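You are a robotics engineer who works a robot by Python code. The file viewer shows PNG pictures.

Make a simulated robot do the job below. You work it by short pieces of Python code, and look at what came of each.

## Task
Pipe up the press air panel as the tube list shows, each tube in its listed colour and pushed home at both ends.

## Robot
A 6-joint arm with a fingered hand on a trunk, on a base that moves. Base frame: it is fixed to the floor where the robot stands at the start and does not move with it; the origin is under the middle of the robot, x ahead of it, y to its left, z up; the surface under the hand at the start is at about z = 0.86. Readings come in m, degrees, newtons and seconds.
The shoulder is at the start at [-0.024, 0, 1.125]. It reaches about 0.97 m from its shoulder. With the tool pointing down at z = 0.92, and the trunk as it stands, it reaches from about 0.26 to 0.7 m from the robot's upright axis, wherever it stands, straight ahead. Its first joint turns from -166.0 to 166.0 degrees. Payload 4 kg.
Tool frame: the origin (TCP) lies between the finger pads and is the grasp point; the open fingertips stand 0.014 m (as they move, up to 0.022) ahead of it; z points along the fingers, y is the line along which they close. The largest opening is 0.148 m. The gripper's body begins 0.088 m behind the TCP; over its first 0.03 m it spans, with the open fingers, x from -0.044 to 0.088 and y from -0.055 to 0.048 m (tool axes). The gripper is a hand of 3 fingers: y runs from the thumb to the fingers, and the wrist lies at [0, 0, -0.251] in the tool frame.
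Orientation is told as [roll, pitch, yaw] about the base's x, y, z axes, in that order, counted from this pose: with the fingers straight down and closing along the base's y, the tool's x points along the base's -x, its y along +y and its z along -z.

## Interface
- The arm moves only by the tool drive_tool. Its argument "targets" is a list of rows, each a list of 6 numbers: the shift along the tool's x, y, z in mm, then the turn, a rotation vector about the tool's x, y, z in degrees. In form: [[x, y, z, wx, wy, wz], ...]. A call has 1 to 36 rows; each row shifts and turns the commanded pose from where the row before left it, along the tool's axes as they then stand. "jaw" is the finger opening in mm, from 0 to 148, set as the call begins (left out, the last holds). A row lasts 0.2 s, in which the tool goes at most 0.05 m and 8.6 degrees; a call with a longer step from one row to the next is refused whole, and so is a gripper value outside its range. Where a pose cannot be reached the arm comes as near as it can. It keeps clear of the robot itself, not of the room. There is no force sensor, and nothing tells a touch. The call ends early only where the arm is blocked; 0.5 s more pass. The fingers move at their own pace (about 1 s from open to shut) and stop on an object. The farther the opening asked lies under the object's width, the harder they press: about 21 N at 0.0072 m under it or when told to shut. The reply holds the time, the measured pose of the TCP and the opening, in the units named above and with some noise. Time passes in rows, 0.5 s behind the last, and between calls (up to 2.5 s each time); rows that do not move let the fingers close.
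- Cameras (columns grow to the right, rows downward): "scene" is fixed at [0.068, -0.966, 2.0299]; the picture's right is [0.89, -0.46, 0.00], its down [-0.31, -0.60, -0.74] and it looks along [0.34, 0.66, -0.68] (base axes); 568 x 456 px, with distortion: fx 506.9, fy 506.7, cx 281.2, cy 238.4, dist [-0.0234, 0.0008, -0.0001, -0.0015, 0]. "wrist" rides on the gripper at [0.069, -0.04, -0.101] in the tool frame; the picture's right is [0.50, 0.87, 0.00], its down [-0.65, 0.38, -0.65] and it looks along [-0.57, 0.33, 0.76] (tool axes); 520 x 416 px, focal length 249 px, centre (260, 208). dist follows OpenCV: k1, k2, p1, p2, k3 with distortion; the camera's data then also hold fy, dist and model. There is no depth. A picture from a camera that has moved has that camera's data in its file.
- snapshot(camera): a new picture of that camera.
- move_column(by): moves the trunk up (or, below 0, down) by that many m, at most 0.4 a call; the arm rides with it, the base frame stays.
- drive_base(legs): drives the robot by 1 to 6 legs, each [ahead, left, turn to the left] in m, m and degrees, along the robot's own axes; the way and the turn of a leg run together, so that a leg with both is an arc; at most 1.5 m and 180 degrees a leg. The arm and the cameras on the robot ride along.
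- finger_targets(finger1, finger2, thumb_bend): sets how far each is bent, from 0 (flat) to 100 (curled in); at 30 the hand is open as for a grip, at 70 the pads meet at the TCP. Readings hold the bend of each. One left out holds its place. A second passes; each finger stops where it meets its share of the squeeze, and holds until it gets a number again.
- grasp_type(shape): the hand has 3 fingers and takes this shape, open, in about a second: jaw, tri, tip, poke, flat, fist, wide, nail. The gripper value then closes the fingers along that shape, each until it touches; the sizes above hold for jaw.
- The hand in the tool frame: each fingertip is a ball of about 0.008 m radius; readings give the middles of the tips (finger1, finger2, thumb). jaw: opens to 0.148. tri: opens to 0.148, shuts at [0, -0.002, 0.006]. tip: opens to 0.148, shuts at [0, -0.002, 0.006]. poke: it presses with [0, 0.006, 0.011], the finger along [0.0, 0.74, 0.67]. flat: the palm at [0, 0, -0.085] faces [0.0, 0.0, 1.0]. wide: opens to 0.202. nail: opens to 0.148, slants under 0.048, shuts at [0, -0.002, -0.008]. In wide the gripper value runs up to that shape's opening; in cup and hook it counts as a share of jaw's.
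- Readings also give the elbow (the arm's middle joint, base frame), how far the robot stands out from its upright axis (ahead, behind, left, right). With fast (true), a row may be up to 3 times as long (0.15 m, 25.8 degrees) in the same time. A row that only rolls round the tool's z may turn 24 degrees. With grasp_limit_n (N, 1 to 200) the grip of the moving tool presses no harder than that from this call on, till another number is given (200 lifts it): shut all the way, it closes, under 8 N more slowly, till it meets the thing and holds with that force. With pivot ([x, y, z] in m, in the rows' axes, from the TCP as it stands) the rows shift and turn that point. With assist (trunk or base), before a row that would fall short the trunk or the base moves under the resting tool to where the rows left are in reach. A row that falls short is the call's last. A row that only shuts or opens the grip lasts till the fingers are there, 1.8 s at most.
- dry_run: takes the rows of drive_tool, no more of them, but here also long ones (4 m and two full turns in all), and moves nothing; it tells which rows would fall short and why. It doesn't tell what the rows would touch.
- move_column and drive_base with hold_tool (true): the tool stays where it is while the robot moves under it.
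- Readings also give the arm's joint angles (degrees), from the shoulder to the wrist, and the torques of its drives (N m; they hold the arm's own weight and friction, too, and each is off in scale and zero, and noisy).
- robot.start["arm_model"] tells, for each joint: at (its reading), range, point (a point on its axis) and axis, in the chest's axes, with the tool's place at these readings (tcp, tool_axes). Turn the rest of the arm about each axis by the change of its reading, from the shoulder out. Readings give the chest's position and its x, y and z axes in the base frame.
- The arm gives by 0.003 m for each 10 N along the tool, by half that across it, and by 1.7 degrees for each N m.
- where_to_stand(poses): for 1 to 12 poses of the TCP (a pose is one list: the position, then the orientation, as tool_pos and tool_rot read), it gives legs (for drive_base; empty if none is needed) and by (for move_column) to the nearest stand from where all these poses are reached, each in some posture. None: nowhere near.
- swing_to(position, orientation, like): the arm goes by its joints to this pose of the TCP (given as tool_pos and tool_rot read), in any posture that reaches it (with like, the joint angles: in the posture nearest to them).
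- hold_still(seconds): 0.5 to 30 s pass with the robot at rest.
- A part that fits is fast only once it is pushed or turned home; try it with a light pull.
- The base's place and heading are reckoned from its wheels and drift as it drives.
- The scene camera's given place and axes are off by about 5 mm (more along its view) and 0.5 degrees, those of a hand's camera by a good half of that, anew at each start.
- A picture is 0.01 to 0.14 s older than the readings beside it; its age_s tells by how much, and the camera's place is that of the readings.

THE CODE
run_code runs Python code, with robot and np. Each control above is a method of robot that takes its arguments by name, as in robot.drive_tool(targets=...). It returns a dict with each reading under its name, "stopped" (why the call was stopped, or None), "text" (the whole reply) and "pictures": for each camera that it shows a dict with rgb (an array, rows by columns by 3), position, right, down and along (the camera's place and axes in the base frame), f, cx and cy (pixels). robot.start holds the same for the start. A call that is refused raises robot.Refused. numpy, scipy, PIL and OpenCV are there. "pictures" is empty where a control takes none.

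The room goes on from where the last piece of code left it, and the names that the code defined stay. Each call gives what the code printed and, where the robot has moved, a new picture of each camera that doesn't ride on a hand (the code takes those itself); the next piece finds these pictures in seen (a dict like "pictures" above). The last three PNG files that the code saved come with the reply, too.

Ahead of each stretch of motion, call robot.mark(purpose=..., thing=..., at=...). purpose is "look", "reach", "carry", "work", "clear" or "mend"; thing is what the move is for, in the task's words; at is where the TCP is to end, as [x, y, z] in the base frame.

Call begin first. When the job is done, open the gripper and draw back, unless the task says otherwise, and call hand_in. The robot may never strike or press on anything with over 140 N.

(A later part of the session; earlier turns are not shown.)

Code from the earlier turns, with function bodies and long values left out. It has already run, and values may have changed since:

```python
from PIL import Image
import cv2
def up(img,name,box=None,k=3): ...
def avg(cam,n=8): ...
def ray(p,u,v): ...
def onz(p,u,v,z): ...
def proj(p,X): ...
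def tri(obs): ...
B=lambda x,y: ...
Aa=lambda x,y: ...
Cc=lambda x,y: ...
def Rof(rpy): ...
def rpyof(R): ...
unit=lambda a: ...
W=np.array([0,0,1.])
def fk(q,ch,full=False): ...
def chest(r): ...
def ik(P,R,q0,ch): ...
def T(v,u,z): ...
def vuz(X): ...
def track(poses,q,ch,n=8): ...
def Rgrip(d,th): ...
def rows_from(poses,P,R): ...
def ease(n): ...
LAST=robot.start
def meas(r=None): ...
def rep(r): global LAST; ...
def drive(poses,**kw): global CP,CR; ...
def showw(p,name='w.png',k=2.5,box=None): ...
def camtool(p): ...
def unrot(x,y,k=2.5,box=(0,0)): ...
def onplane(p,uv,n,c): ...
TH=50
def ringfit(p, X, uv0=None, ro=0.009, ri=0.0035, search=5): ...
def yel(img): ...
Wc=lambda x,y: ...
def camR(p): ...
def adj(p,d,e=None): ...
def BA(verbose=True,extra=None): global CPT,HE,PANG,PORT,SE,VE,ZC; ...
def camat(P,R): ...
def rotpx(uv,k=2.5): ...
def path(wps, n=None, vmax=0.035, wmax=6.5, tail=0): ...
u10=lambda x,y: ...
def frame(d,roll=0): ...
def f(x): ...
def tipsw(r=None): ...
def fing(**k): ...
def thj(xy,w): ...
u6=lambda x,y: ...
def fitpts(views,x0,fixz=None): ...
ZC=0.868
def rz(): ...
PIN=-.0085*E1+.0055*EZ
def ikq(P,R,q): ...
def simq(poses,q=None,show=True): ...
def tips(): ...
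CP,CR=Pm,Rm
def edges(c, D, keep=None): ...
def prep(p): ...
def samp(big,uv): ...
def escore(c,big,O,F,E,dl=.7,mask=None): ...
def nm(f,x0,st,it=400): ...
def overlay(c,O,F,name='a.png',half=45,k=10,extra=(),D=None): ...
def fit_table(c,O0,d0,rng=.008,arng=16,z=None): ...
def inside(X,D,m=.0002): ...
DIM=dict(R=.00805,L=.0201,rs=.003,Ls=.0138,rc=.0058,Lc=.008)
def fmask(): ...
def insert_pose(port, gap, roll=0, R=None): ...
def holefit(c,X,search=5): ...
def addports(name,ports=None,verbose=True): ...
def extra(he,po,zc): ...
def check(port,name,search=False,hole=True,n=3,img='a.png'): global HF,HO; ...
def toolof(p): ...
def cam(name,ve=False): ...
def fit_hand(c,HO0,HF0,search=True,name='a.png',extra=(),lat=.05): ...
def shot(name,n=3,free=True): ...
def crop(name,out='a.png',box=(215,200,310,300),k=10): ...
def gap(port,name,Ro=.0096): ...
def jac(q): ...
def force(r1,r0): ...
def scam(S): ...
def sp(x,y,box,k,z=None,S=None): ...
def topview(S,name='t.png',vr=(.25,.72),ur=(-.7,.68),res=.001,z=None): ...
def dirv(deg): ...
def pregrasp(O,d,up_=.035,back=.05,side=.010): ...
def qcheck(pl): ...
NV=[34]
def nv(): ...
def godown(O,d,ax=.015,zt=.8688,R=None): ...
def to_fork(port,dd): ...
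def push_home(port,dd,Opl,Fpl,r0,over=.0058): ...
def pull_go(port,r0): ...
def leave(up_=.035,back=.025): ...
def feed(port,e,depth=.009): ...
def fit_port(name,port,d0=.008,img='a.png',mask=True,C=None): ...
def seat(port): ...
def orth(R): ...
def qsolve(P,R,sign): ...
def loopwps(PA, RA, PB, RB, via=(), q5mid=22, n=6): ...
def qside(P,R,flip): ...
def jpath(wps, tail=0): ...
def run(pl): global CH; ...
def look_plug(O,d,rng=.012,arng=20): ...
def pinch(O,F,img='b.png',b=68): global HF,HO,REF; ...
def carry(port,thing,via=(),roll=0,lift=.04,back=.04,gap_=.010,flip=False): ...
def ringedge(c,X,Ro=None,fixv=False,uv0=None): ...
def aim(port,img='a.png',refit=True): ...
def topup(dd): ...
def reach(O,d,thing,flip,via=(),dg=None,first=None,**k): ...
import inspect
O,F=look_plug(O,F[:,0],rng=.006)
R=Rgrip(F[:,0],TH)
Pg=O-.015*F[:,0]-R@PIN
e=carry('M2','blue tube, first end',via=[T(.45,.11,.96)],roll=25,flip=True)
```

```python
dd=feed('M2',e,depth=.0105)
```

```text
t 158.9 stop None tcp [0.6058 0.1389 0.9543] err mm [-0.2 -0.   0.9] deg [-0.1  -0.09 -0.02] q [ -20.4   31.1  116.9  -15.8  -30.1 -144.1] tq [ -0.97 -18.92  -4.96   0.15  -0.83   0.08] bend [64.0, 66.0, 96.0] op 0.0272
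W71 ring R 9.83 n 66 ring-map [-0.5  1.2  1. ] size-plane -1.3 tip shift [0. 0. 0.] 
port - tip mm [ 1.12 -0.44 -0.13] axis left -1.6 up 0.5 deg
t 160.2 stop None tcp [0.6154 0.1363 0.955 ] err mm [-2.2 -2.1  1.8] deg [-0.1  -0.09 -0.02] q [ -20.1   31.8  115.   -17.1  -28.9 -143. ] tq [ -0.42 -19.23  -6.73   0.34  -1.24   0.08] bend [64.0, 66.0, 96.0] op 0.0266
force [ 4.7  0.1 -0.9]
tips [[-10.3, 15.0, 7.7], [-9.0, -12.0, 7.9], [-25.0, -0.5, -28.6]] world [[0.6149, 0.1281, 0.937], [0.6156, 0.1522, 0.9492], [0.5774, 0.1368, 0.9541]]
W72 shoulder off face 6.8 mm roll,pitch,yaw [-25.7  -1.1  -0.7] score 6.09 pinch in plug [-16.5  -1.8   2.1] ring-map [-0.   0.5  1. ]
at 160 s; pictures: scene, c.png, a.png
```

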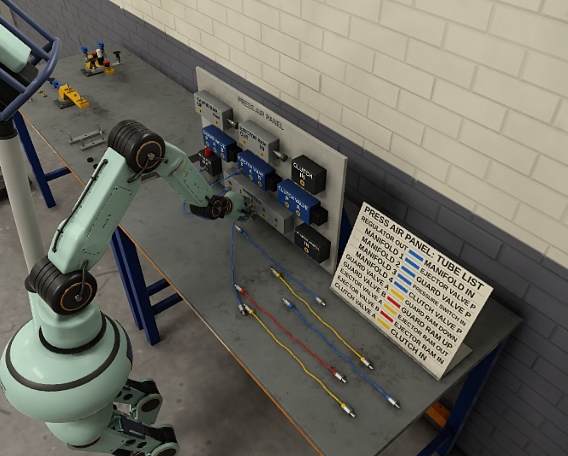

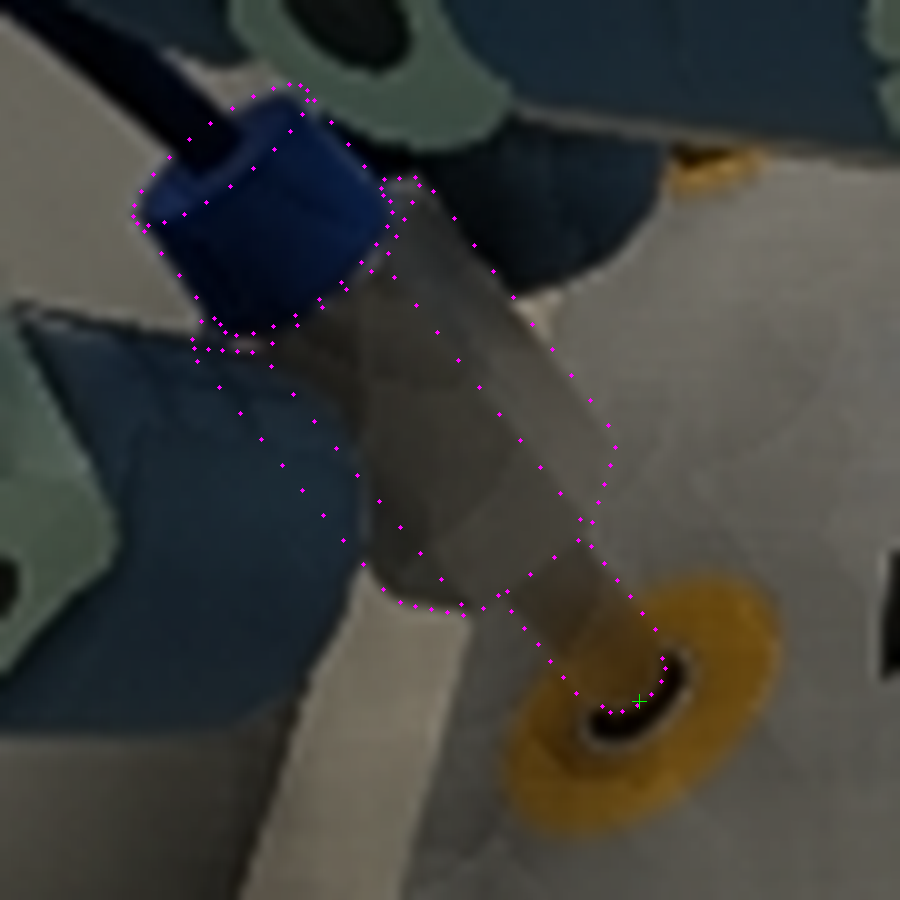

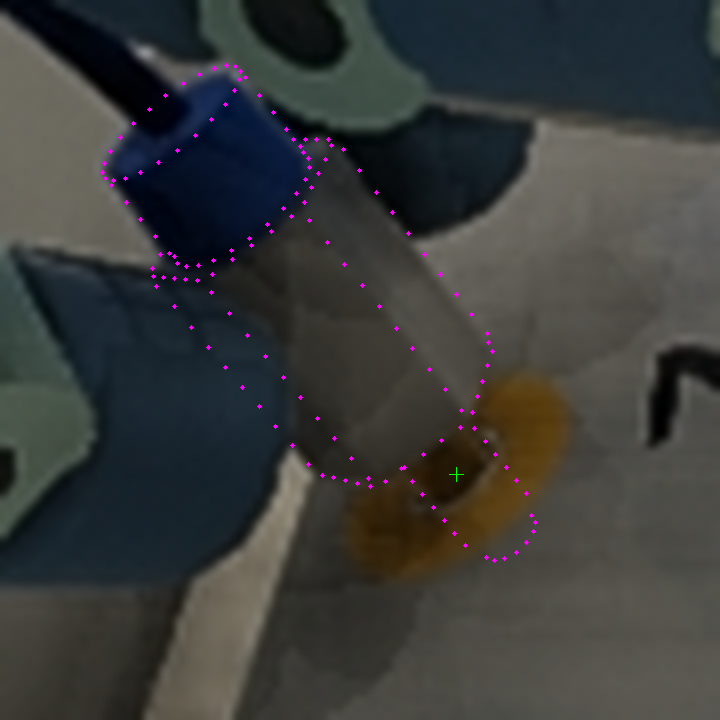

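```python
S=seat('M2')
```

```text
t 161.4 stop None tcp [0.6169 0.1372 0.9537] err mm [-0.7 -1.2  0.5] deg [ 0.   -0.09 -0.02] q [ -20.2   32.   114.7  -16.9  -28.9 -143.2] tq [ -0.65 -19.6   -4.89   0.13  -0.79   0.04] bend [62.0, 62.0, 94.0] op 0.0264
tips [[-10.6, 18.6, 6.1], [-10.7, -19.4, 5.9], [-25.0, -0.5, -28.6]] world [[0.6151, 0.1254, 0.9349], [0.6144, 0.1598, 0.951], [0.579, 0.1377, 0.9528]]
W73 shoulder off face 6.4 mm roll,pitch,yaw [32.  -3.4 -2.6] score 6.16 pinch in plug [-17.3  -0.4   3.5] ring-map [-0.   1.3  0.2]
to fork [-23.8   2.   -6.7]
t 163.0 stop None tcp [0.592  0.1403 0.9479] err mm [-1.8 -0.2  1.4] deg [ 0.   -0.09 -0.12] q [ -20.9   30.9  119.4  -14.   -32.2 -145.8] tq [ -0.68 -18.51  -4.89  -0.01  -0.73   0.14] bend [62.0, 62.0, 96.0] op 0.0264
t 164.2 stop None tcp [0.5936 0.1399 0.9491] err mm [-0.2 -0.5  2.6] deg [-0.1  -0.    0.02] q [ -20.8   30.9  119.4  -14.2  -32.2 -145.6] tq [ -0.41 -19.51  -5.26   0.21  -1.1    0.09] bend [68.0, 68.0, 99.0] op 0.0255
tips [[-5.2, 9.5, 6.7], [-5.2, -7.7, 6.0], [-25.0, -0.5, -28.6]] world [[0.5955, 0.1348, 0.9376], [0.5948, 0.1502, 0.9452], [0.5556, 0.1404, 0.9483]]
W74 shoulder off face 5.9 mm roll,pitch,yaw [29.6 -1.7 -2.9] score 5.91 pinch in plug [-37.6  -1.4   0.1] ring-map [-0.  -0.1  1. ]
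t 165.7 stop None tcp [0.6007 0.1399 0.9475] err mm [-7.4 -0.6  1. ] deg [-0.1   0.36  0.09] q [ -20.7   31.8  117.3  -15.1  -30.7 -144.8] tq [  0.54 -21.94 -12.84   0.81  -3.19   0.13] bend [69.0, 70.0, 96.0] op 0.0301
push 14.3 mm, force [17.9  1.2  0.2]
tips [[-4.1, 9.1, 7.1], [-2.9, -7.0, 6.8], [-25.5, 0.0, -32.1]] world [[0.6036, 0.1349, 0.9367], [0.604, 0.149, 0.9445], [0.5598, 0.139, 0.9484]]
W75 shoulder off face -0.1 mm roll,pitch,yaw [28.1 -1.1 -2.3] score 5.70 pinch in plug [-35.5  -1.6   0.1] ring-map [-0.   0.8  0.7]
t 166.6 stop None tcp [0.5967 0.1404 0.9475] err mm [ 0.5 -0.   1. ] deg [-0.1  -0.09  0.08] q [ -20.8   31.4  118.7  -14.3  -32.1 -145.6] tq [ -1.35 -18.64  -3.29  -0.02  -0.73   0.02] bend [69.0, 69.0, 95.0] op 0.029
pull [-4.3 -0.4  2.5]
t 168.0 stop None tcp [0.5944 0.1405 0.9478] err mm [-1.7  0.   1.3] deg [-0.1  -0.09  0.08] q [ -20.8   31.3  118.9  -14.3  -32.2 -145.6] tq [ -0.65 -18.81  -4.49   0.11  -0.8    0.09] bend [62.0, 62.0, 95.0] op 0.0285
tips [[-11.5, 19.0, 5.5], [-11.2, -18.9, 6.2], [-25.6, 0.1, -30.9]] world [[0.5916, 0.1284, 0.9286], [0.5918, 0.1629, 0.9443], [0.5543, 0.1399, 0.9475]]
W76 shoulder off face -0.4 mm roll,pitch,yaw [31.2 -0.2 -2.1] score 6.08 pinch in plug [-46.9   1.   -5.5] ring-map [-0.   1.1  1.2]
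at 168 s; pictures: scene, b.png, a.png, t.png
```

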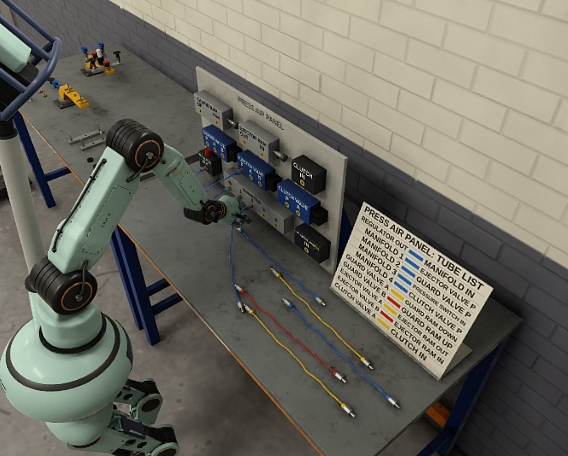

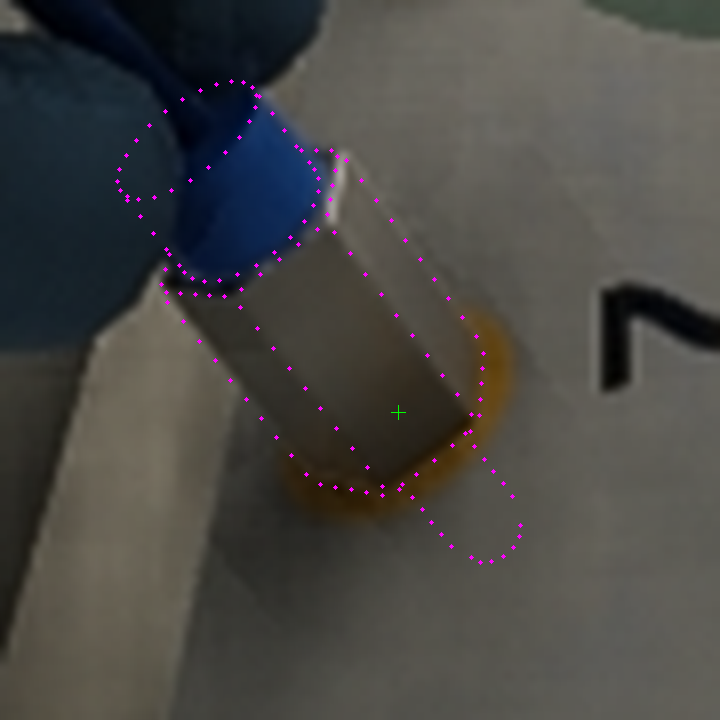

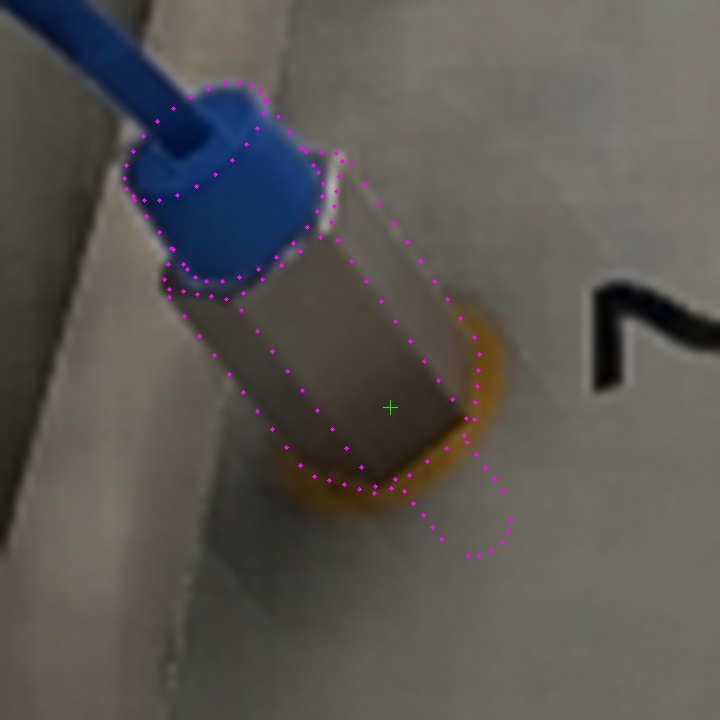

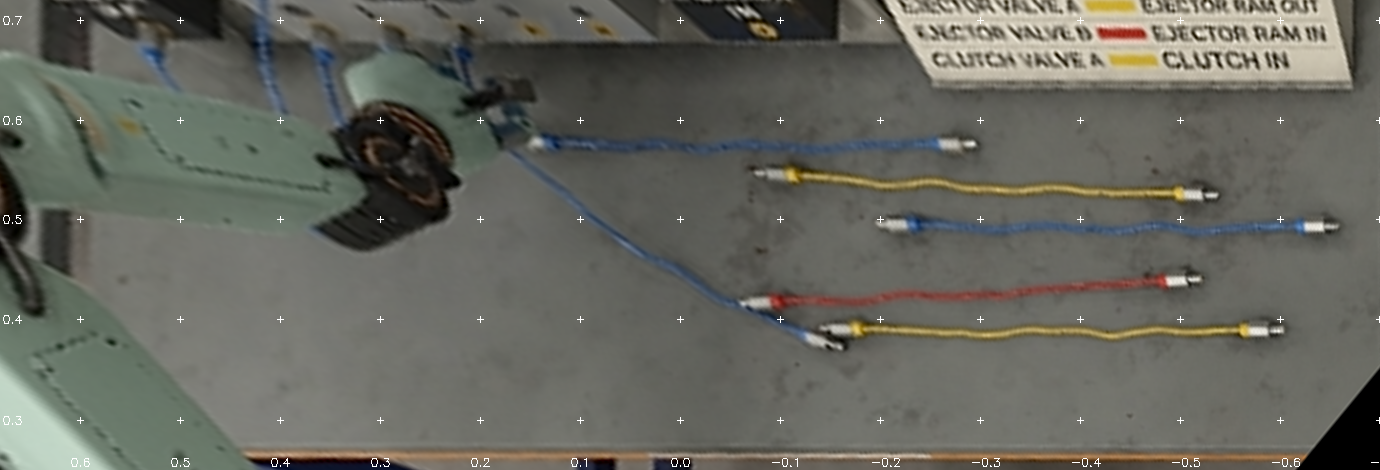

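```python
S=avg('scene',8);topview(S,vr=(.33,.47),ur=(-.24,.02),res=.0002)
up(S['rgb'],'s.png',(215,270,295,335),12)
```

```text
at 168 s; pictures: t.png, s.png
```

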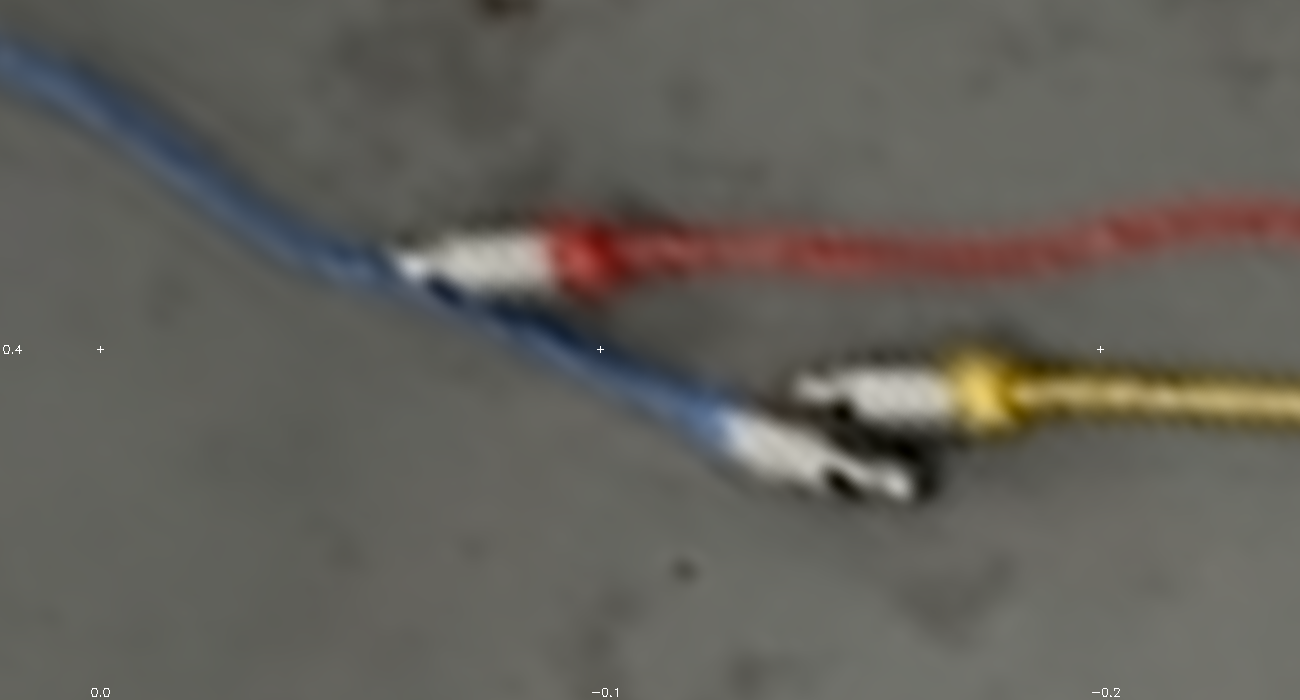

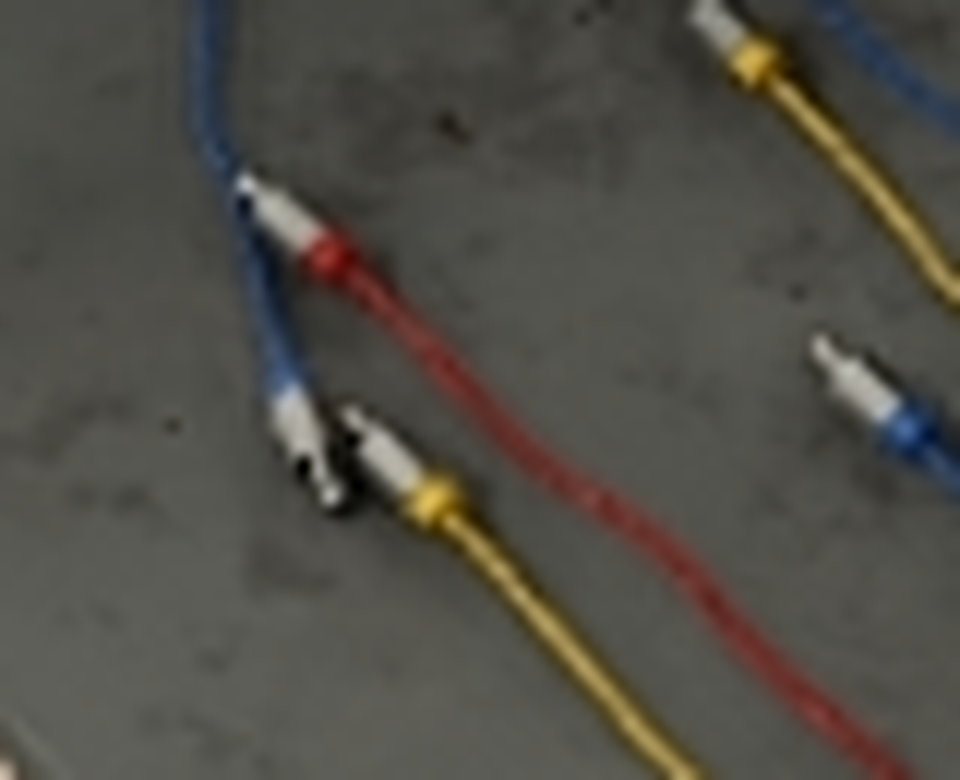

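```python
O,F=reach(T(.375,-.146,ZC),dirv(-108),'blue tube, second end',False,via=[T(.50,.07,1.0)],dg=dirv(-103))
```

```text
rows 27 q min [ -25.   12.  113.  -53.  -32. -145.] max [-19.  36. 126. -14.  67. -22.] end [-25.  36. 113. -53.  65. -22.] pitch [35. 37. 46. 56. 67. 70. 61. 47. 40.]
t 173.9 stop None tcp [ 0.3798 -0.0828  0.9148] err mm [ 0.4 -0.2  2.1] deg [-0.17  0.14  0.11] q [-24.5  35.7 113.1 -53.2  65.5 -22.7] tq [ -0.5  -18.28  -3.18  -0.27   0.81   0.14] bend [62.0, 62.0, 95.0] op 0.0261
plug [ 0.3765 -0.1482  0.8677] dir -109.1 roll -6.2 score 7.26
at 174 s; pictures: scene, w.png, a.png
```

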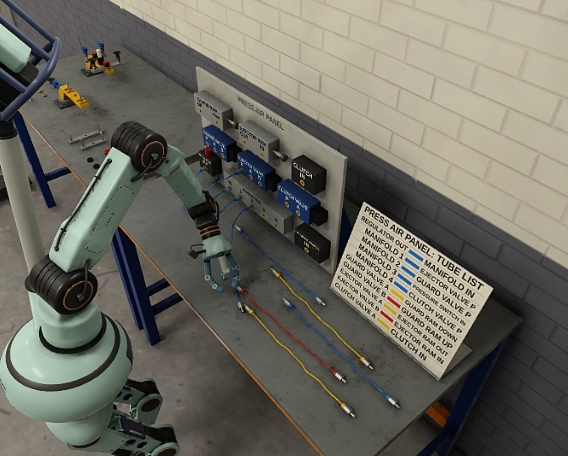

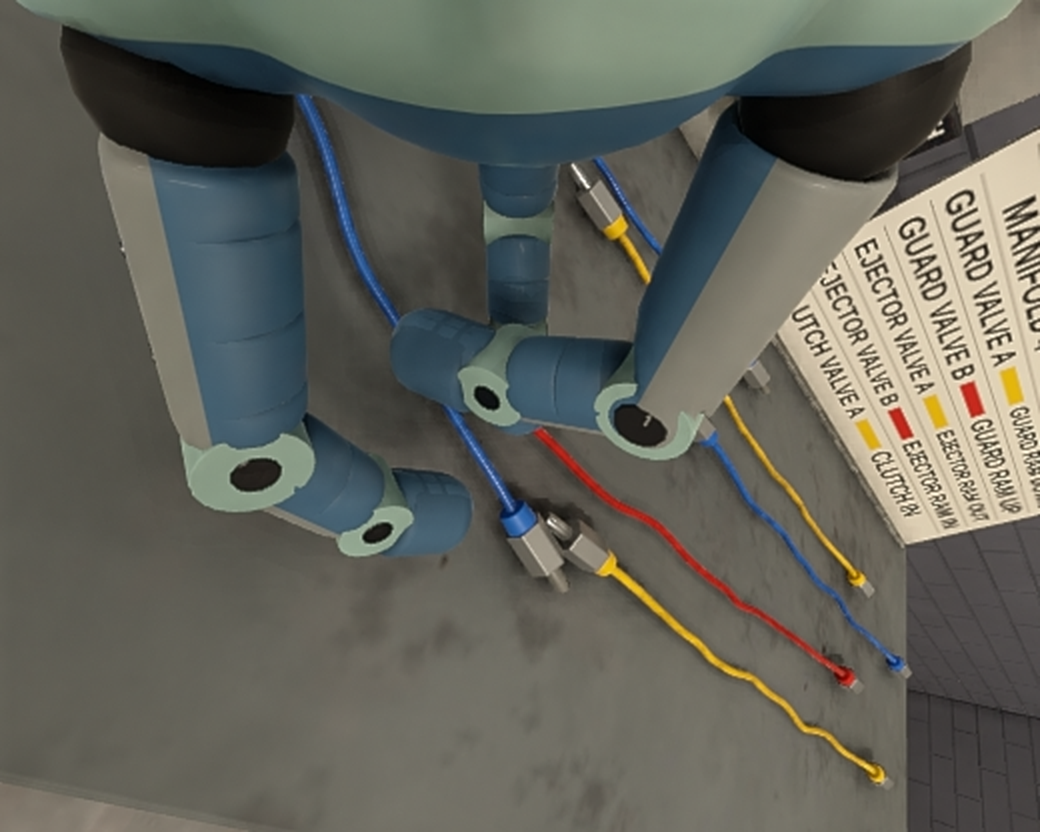

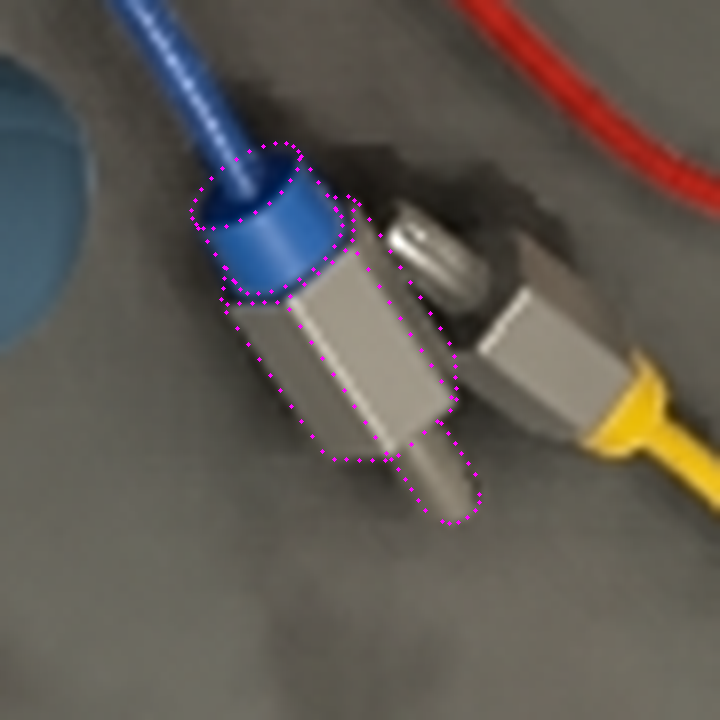

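```python
c=cam('W%d'%NV[0])
Oy,Fy=fit_table(c,T(.391,-.153,ZC),dirv(90),.006,12);overlay(c,Oy,Fy,'b.png',k=8)
d=F[:,0];l=np.cross(W,d)
for nm_,X in(('tip',Oy+.0138*Fy[:,0]),('front',Oy),('rear',Oy-.02*Fy[:,0])): print(nm_,vuz(X),'along,left',np.round([(X-O)@d*1000,(X-O)@l*1000],1))
print(DIM)
S=avg('scene',3);topview(S,vr=(.3,.66),ur=(-.25,.35),res=.0005)
```

```text
plug [ 0.3911 -0.1521  0.8677] dir 89.5 roll 1.7 score 7.15
tip [ 0.3912 -0.1383  0.8677] along,left [-14.1  10.7]
front [ 0.3911 -0.1521  0.8677] along,left [-1.  15.1]
rear [ 0.3909 -0.1721  0.8677] along,left [17.9 21.4]
{'R': 0.00805, 'L': 0.0201, 'rs': 0.003, 'Ls': 0.0138, 'rc': 0.0058, 'Lc': 0.008}
at 174 s; pictures: b.png, t.png
```

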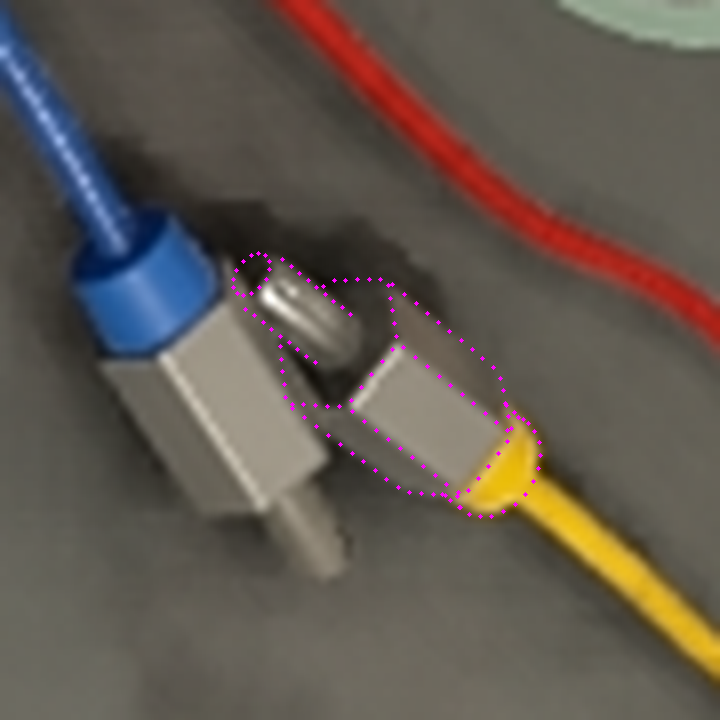

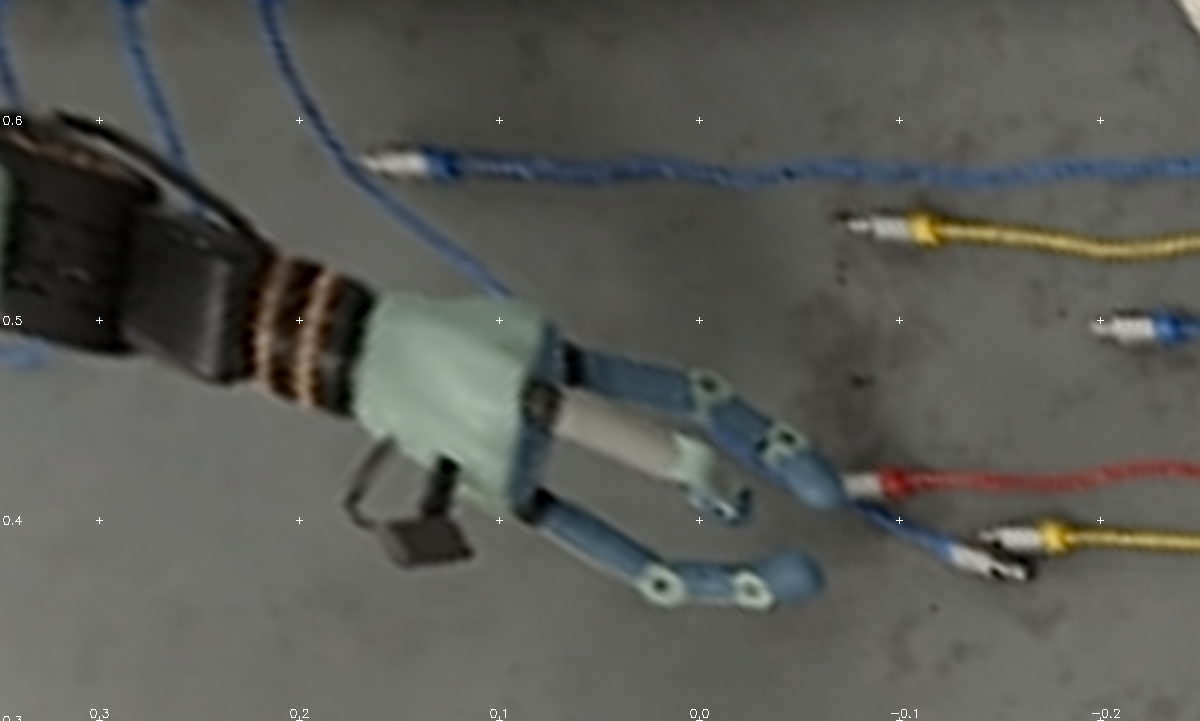

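```python
ZG=.8782
fing(finger1=63.5,finger2=63.5)
R=Rgrip(dirv(-107),TH);Pg=O-.015*d-R@PIN;Pg[2]=ZG
drive(path([(Pg-.015*d-.0012*l+.016*W,R,1.5),(Pg-.014*d-.0012*l+.0018*W,R,2),(Pg-.0005*l+.001*d+.0012*W,R,2.5),(Pg,R,1)]))
tips()
O,F=look_plug(O,d,rng=.006,arng=12)
m=tipsw()[:2].mean(0)-O;print(np.round(m@F*1000,1))
```

```text
t 174.9 stop None tcp [ 0.3798 -0.0829  0.9145] err mm [ 0.4 -0.3  1.8] deg [-0.05  0.22  0.31] q [-24.5  35.7 113.2 -53.3  65.4 -22.7] tq [ -0.99 -18.52  -3.37  -0.21   0.9    0.09] bend [63.0, 63.0, 96.0] op 0.0256
tips [[-9.9, 19.6, 5.8], [-11.0, -17.6, 6.1], [-24.4, 0.6, -28.4]] world [[0.361, -0.0767, 0.9033], [0.3974, -0.0844, 0.9021], [0.3874, -0.0462, 0.914]]
t 177.2 stop None tcp [ 0.3809 -0.134   0.8811] err mm [-0.1  1.2  2.9] deg [-0.03 -0.1   0.21] q [-17.3  40.3 111.3 -56.5  61.9 -21.2] tq [  0.35 -17.96  -2.5    0.02   0.47   0.  ] bend [63.0, 63.0, 96.0] op 0.0257
tips [[-9.9, 19.6, 5.8], [-11.0, -17.6, 6.1], [-24.4, 0.6, -28.4]] world [[0.3627, -0.1265, 0.8698], [0.3984, -0.1368, 0.8688], [0.3911, -0.098, 0.8807]]
plug [ 0.3748 -0.1472  0.8677] dir -108.2 roll 8.8 score 7.61
[-16.6   0.8   1.5]
at 177 s; pictures: scene, w.png, a.png
```

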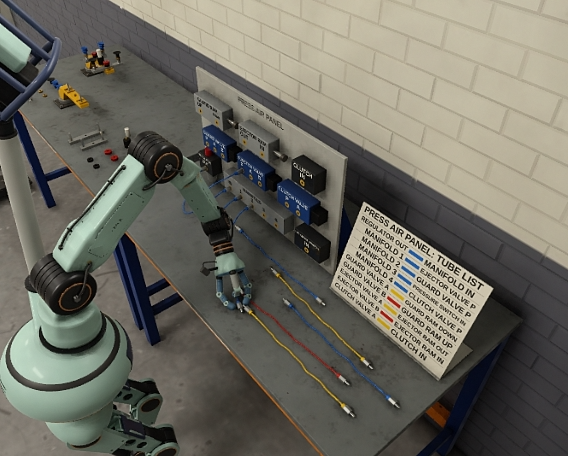

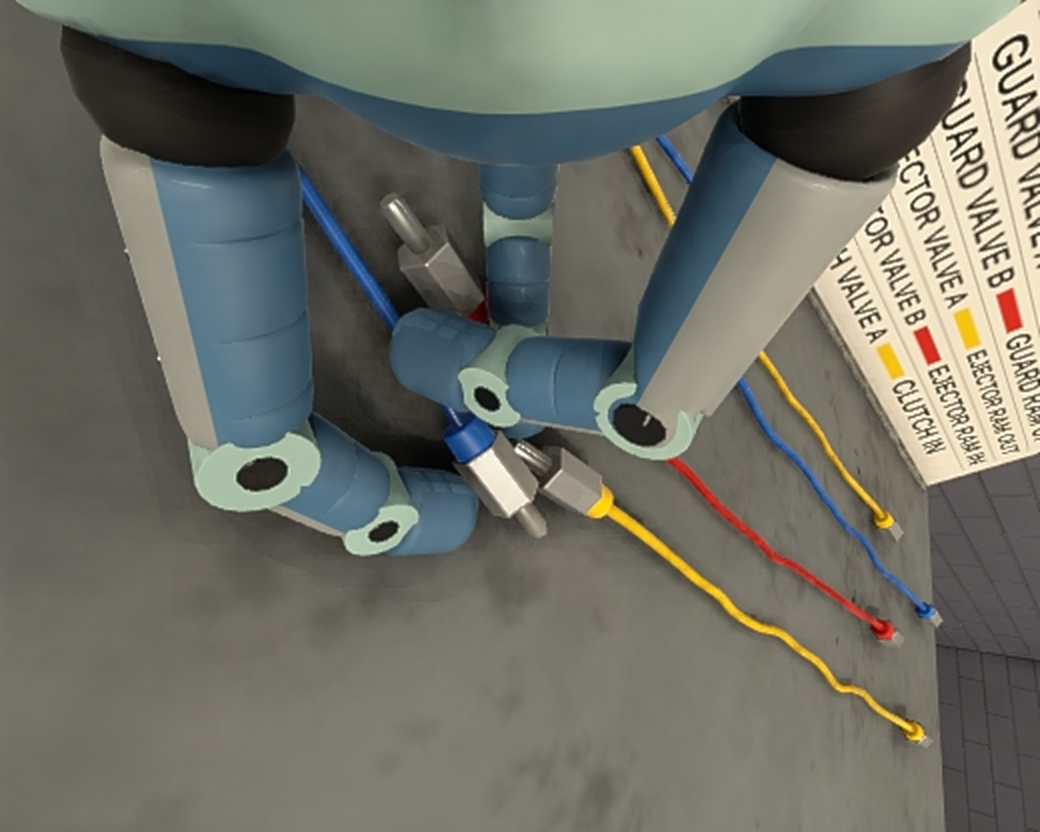

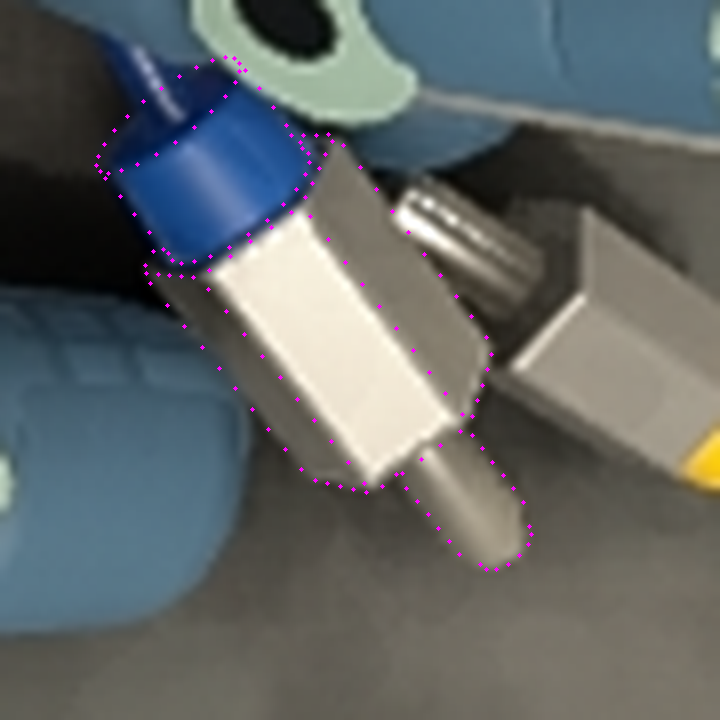

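```python
c=cam('W%d'%NV[0]);d=F[:,0];l=np.cross(W,d)
Oy,Fy=fit_table(c,T(.390,-.157,ZC),dirv(88),.007,12)
for nm_,X in(('tip',Oy+.0138*Fy[:,0]),('front',Oy),('rear',Oy-.02*Fy[:,0])): print(nm_,vuz(X),'along,left',np.round([(X-O)@d*1000,(X-O)@l*1000],1))
P,R=c['T'];tp=P+np.array(LAST['fingertips'])@R.T
print('tips along,left,up',np.round((tp-O)@frame(d)*1000,1))
ex=[]
for t in tp:
    a=unit(t-c['position']);e1=unit(np.cross(a,W));e2=np.cross(a,e1)
    ex+=[t+.008*(np.cos(x)*e1+np.sin(x)*e2) for x in np.linspace(0,6.28,40)]
im=((c['rgb']/255)**.7*255).astype(np.uint8);k=8;im=cv2.resize(im,None,fx=k,fy=k,interpolation=cv2.INTER_CUBIC)
for uv in proj(c,np.array(ex)): cv2.circle(im,(int((uv[0]+.5)*k),int((uv[1]+.5)*k)),2,(255,0,255),-1)
Image.fromarray(im[::-1,::-1]).crop((170*k,80*k,330*k,290*k)).save('b.png')
Or,Fr=fit_table(c,T(.42,-.088,ZC),dirv(90),.012,20);overlay(c,Or,Fr,'c.png',k=6)
S=avg('scene',4);up(S['rgb'],'s.png',(195,245,295,335),9)
```

```text
plug [ 0.3886 -0.1528  0.8677] dir 91.7 roll -12.1 score 7.05
tip [ 0.3882 -0.139   0.8677] along,left [-12.   10.2]
front [ 0.3886 -0.1528  0.8677] along,left [ 1.  14.9]
rear [ 0.3892 -0.1728  0.8677] along,left [19.8 21.7]
tips along,left,up [[-16.1 -17.7   0.5]
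 [-17.4  19.5  -0.5]
 [-52.    0.4  11.5]]
plug [ 0.4193 -0.0903  0.8677] dir 71.1 roll 10.4 score 5.18
at 177 s; pictures: b.png, c.png, s.png
```

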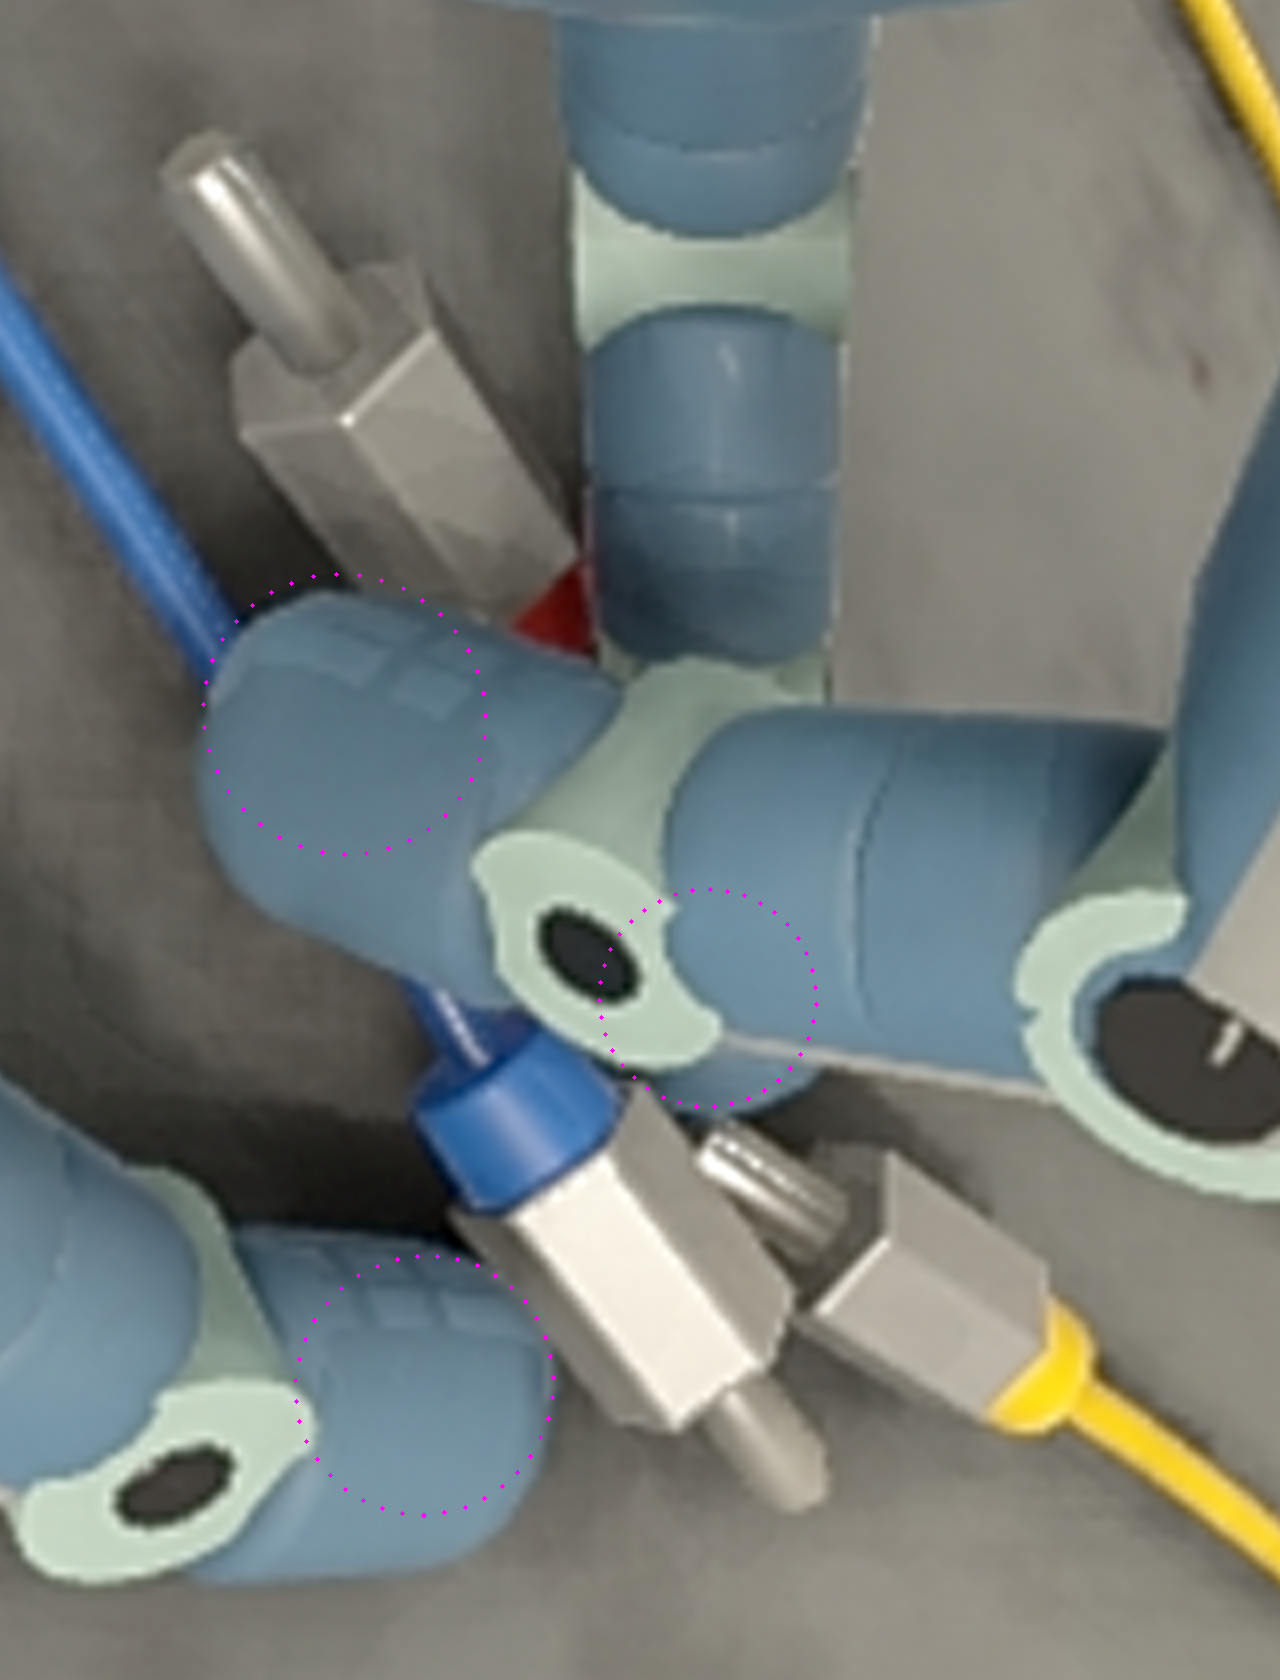

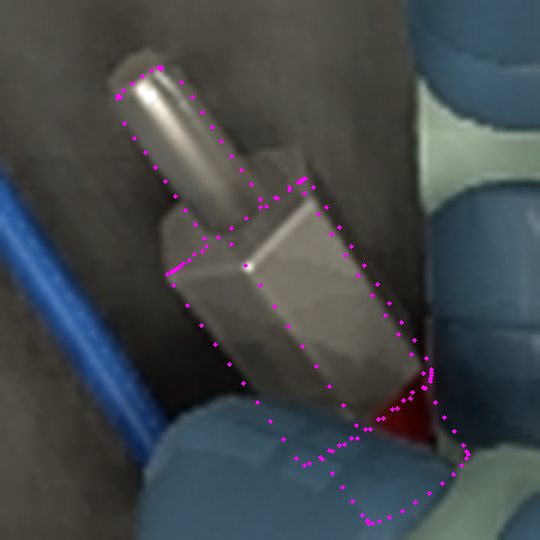

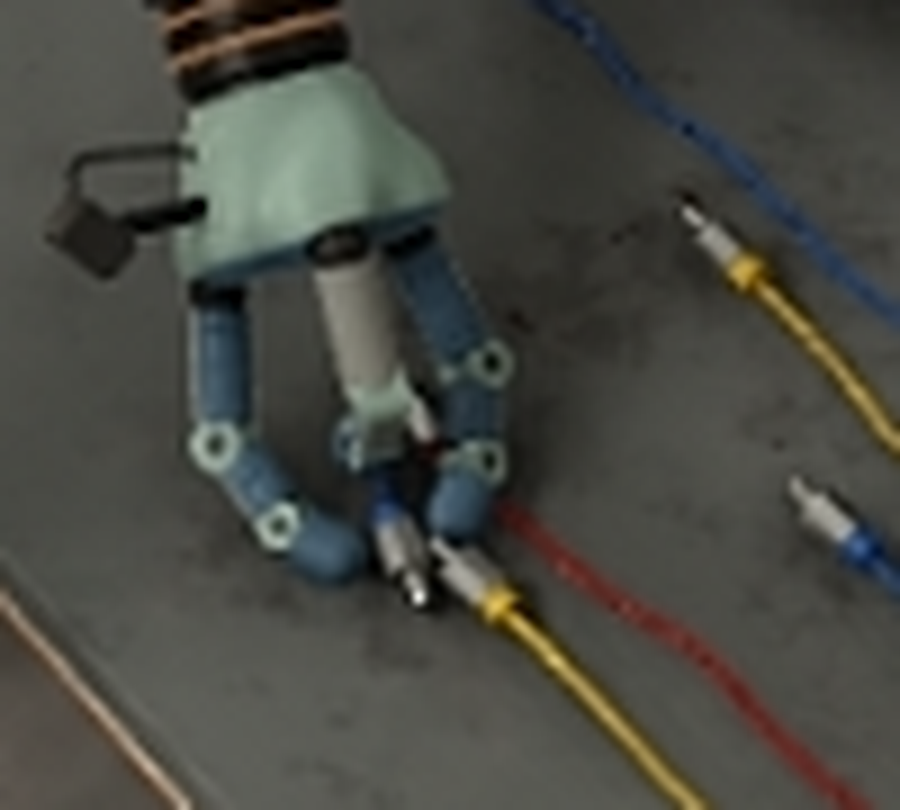

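```python
P0=CP.copy();R=CR.copy()
drive([(P0+a*1e-3*d+b*1e-3*l+z*1e-3*W,R) for a,b,z in[(-5,-1.5,.5),(-7,-6.5,.8),(-2,-7,.8),(4,-7,.8),(9,-6.5,.8),(8,-5,.5),(4,-3.5,0),(2,-3,0)]])
tips()
O,F=look_plug(O-.002*l,d,rng=.006,arng=12)
m=tipsw()[:2]-O;print(np.round(m@frame(F[:,0])*1000,1))
```

```text
t 179.4 stop None tcp [ 0.3777 -0.1363  0.8792] err mm [ 0.2 -0.1  1. ] deg [ 0.   -0.    0.11] q [-17.1  40.1 112.  -56.8  61.7 -20.9] tq [ -1.32 -18.27  -3.12   0.03  -0.16   0.04] bend [63.0, 63.0, 95.0] op 0.0263
tips [[-10.4, 17.4, 6.2], [-9.2, -17.7, 5.4], [-24.4, 0.6, -28.4]] world [[0.3616, -0.1294, 0.8672], [0.3952, -0.1397, 0.8687], [0.388, -0.1003, 0.8788]]
plug [ 0.3711 -0.1445  0.8677] dir -116.5 roll -5.8 score 5.96
[[ -9.3 -15.2  -0.4]
 [-15.   19.4   1. ]]
at 180 s; pictures: scene, w.png, a.png
```

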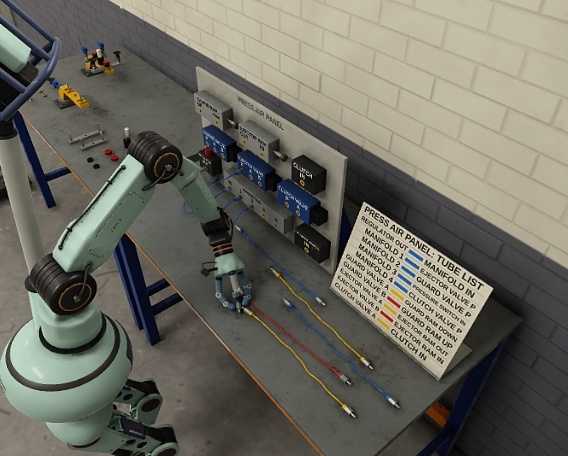

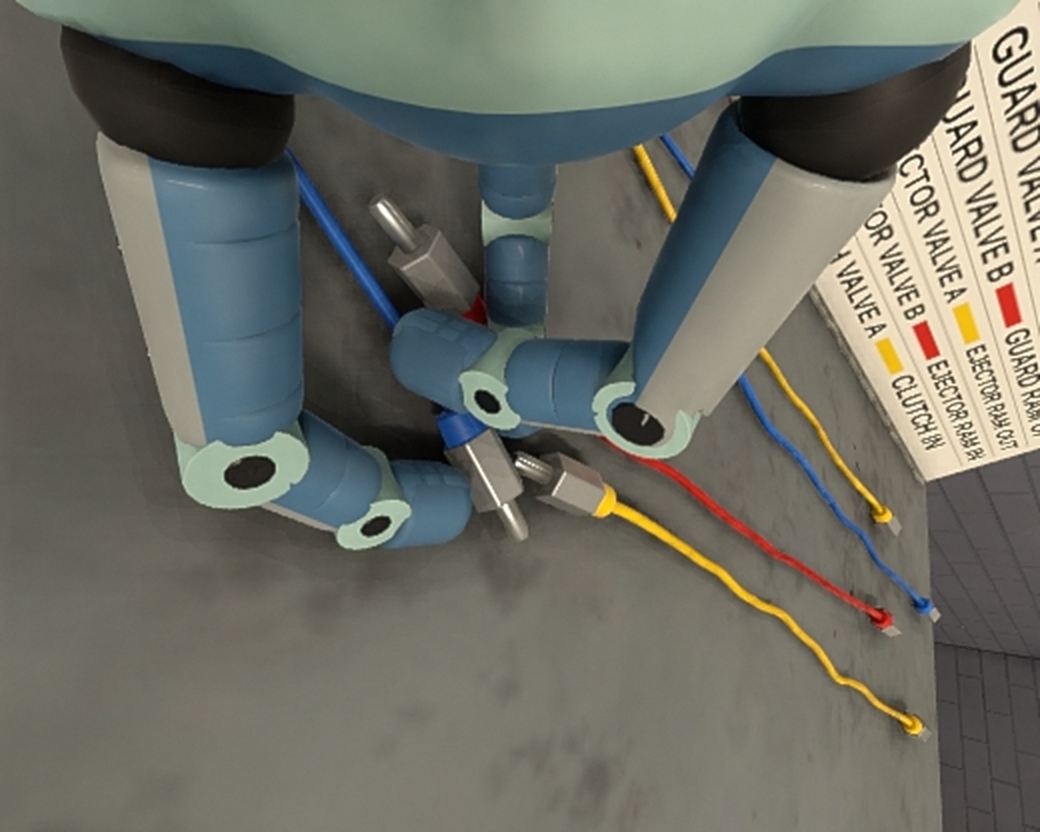

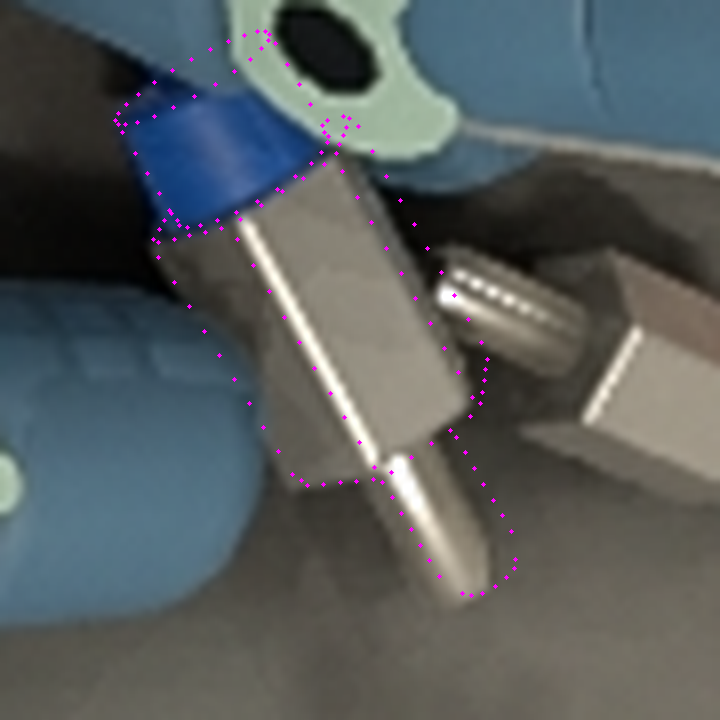

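```python
c=cam('W%d'%NV[0])
O,F=fit_table(c,T(.369,-.145,ZC),dirv(-120),.005,12);overlay(c,O,F,'a.png',k=8);d=F[:,0];l=np.cross(W,d)
Oy,Fy=fit_table(c,T(.384,-.159,ZC),dirv(102),.007,12);overlay(c,Oy,Fy,'b.png',k=8)
for nm_,X in(('tip',Oy+.0138*Fy[:,0]),('front',Oy),('rear',Oy-.02*Fy[:,0])): print(nm_,vuz(X),'along,left',np.round([(X-O)@d*1000,(X-O)@l*1000],1))
P,R=c['T'];tp=P+np.array(LAST['fingertips'])@R.T
print('tips along,left,up',np.round((tp-O)@frame(d)*1000,1))
```

```text
plug [ 0.3699 -0.1433  0.8677] dir -119.7 roll -12.8 score 6.66
plug [ 0.3836 -0.156   0.8677] dir 98.5 roll 2.2 score 7.59
tip [ 0.3815 -0.1423  0.8677] along,left [-6.7  9.6]
front [ 0.3836 -0.156   0.8677] along,left [ 4.2 18.2]
rear [ 0.3866 -0.1758  0.8677] along,left [19.9 30.5]
tips along,left,up [[ -8.9 -13.9  -0.2]
 [-16.5  20.4   1.3]
 [-47.2  -5.3  11.3]]
at 180 s; pictures: a.png, b.png
```

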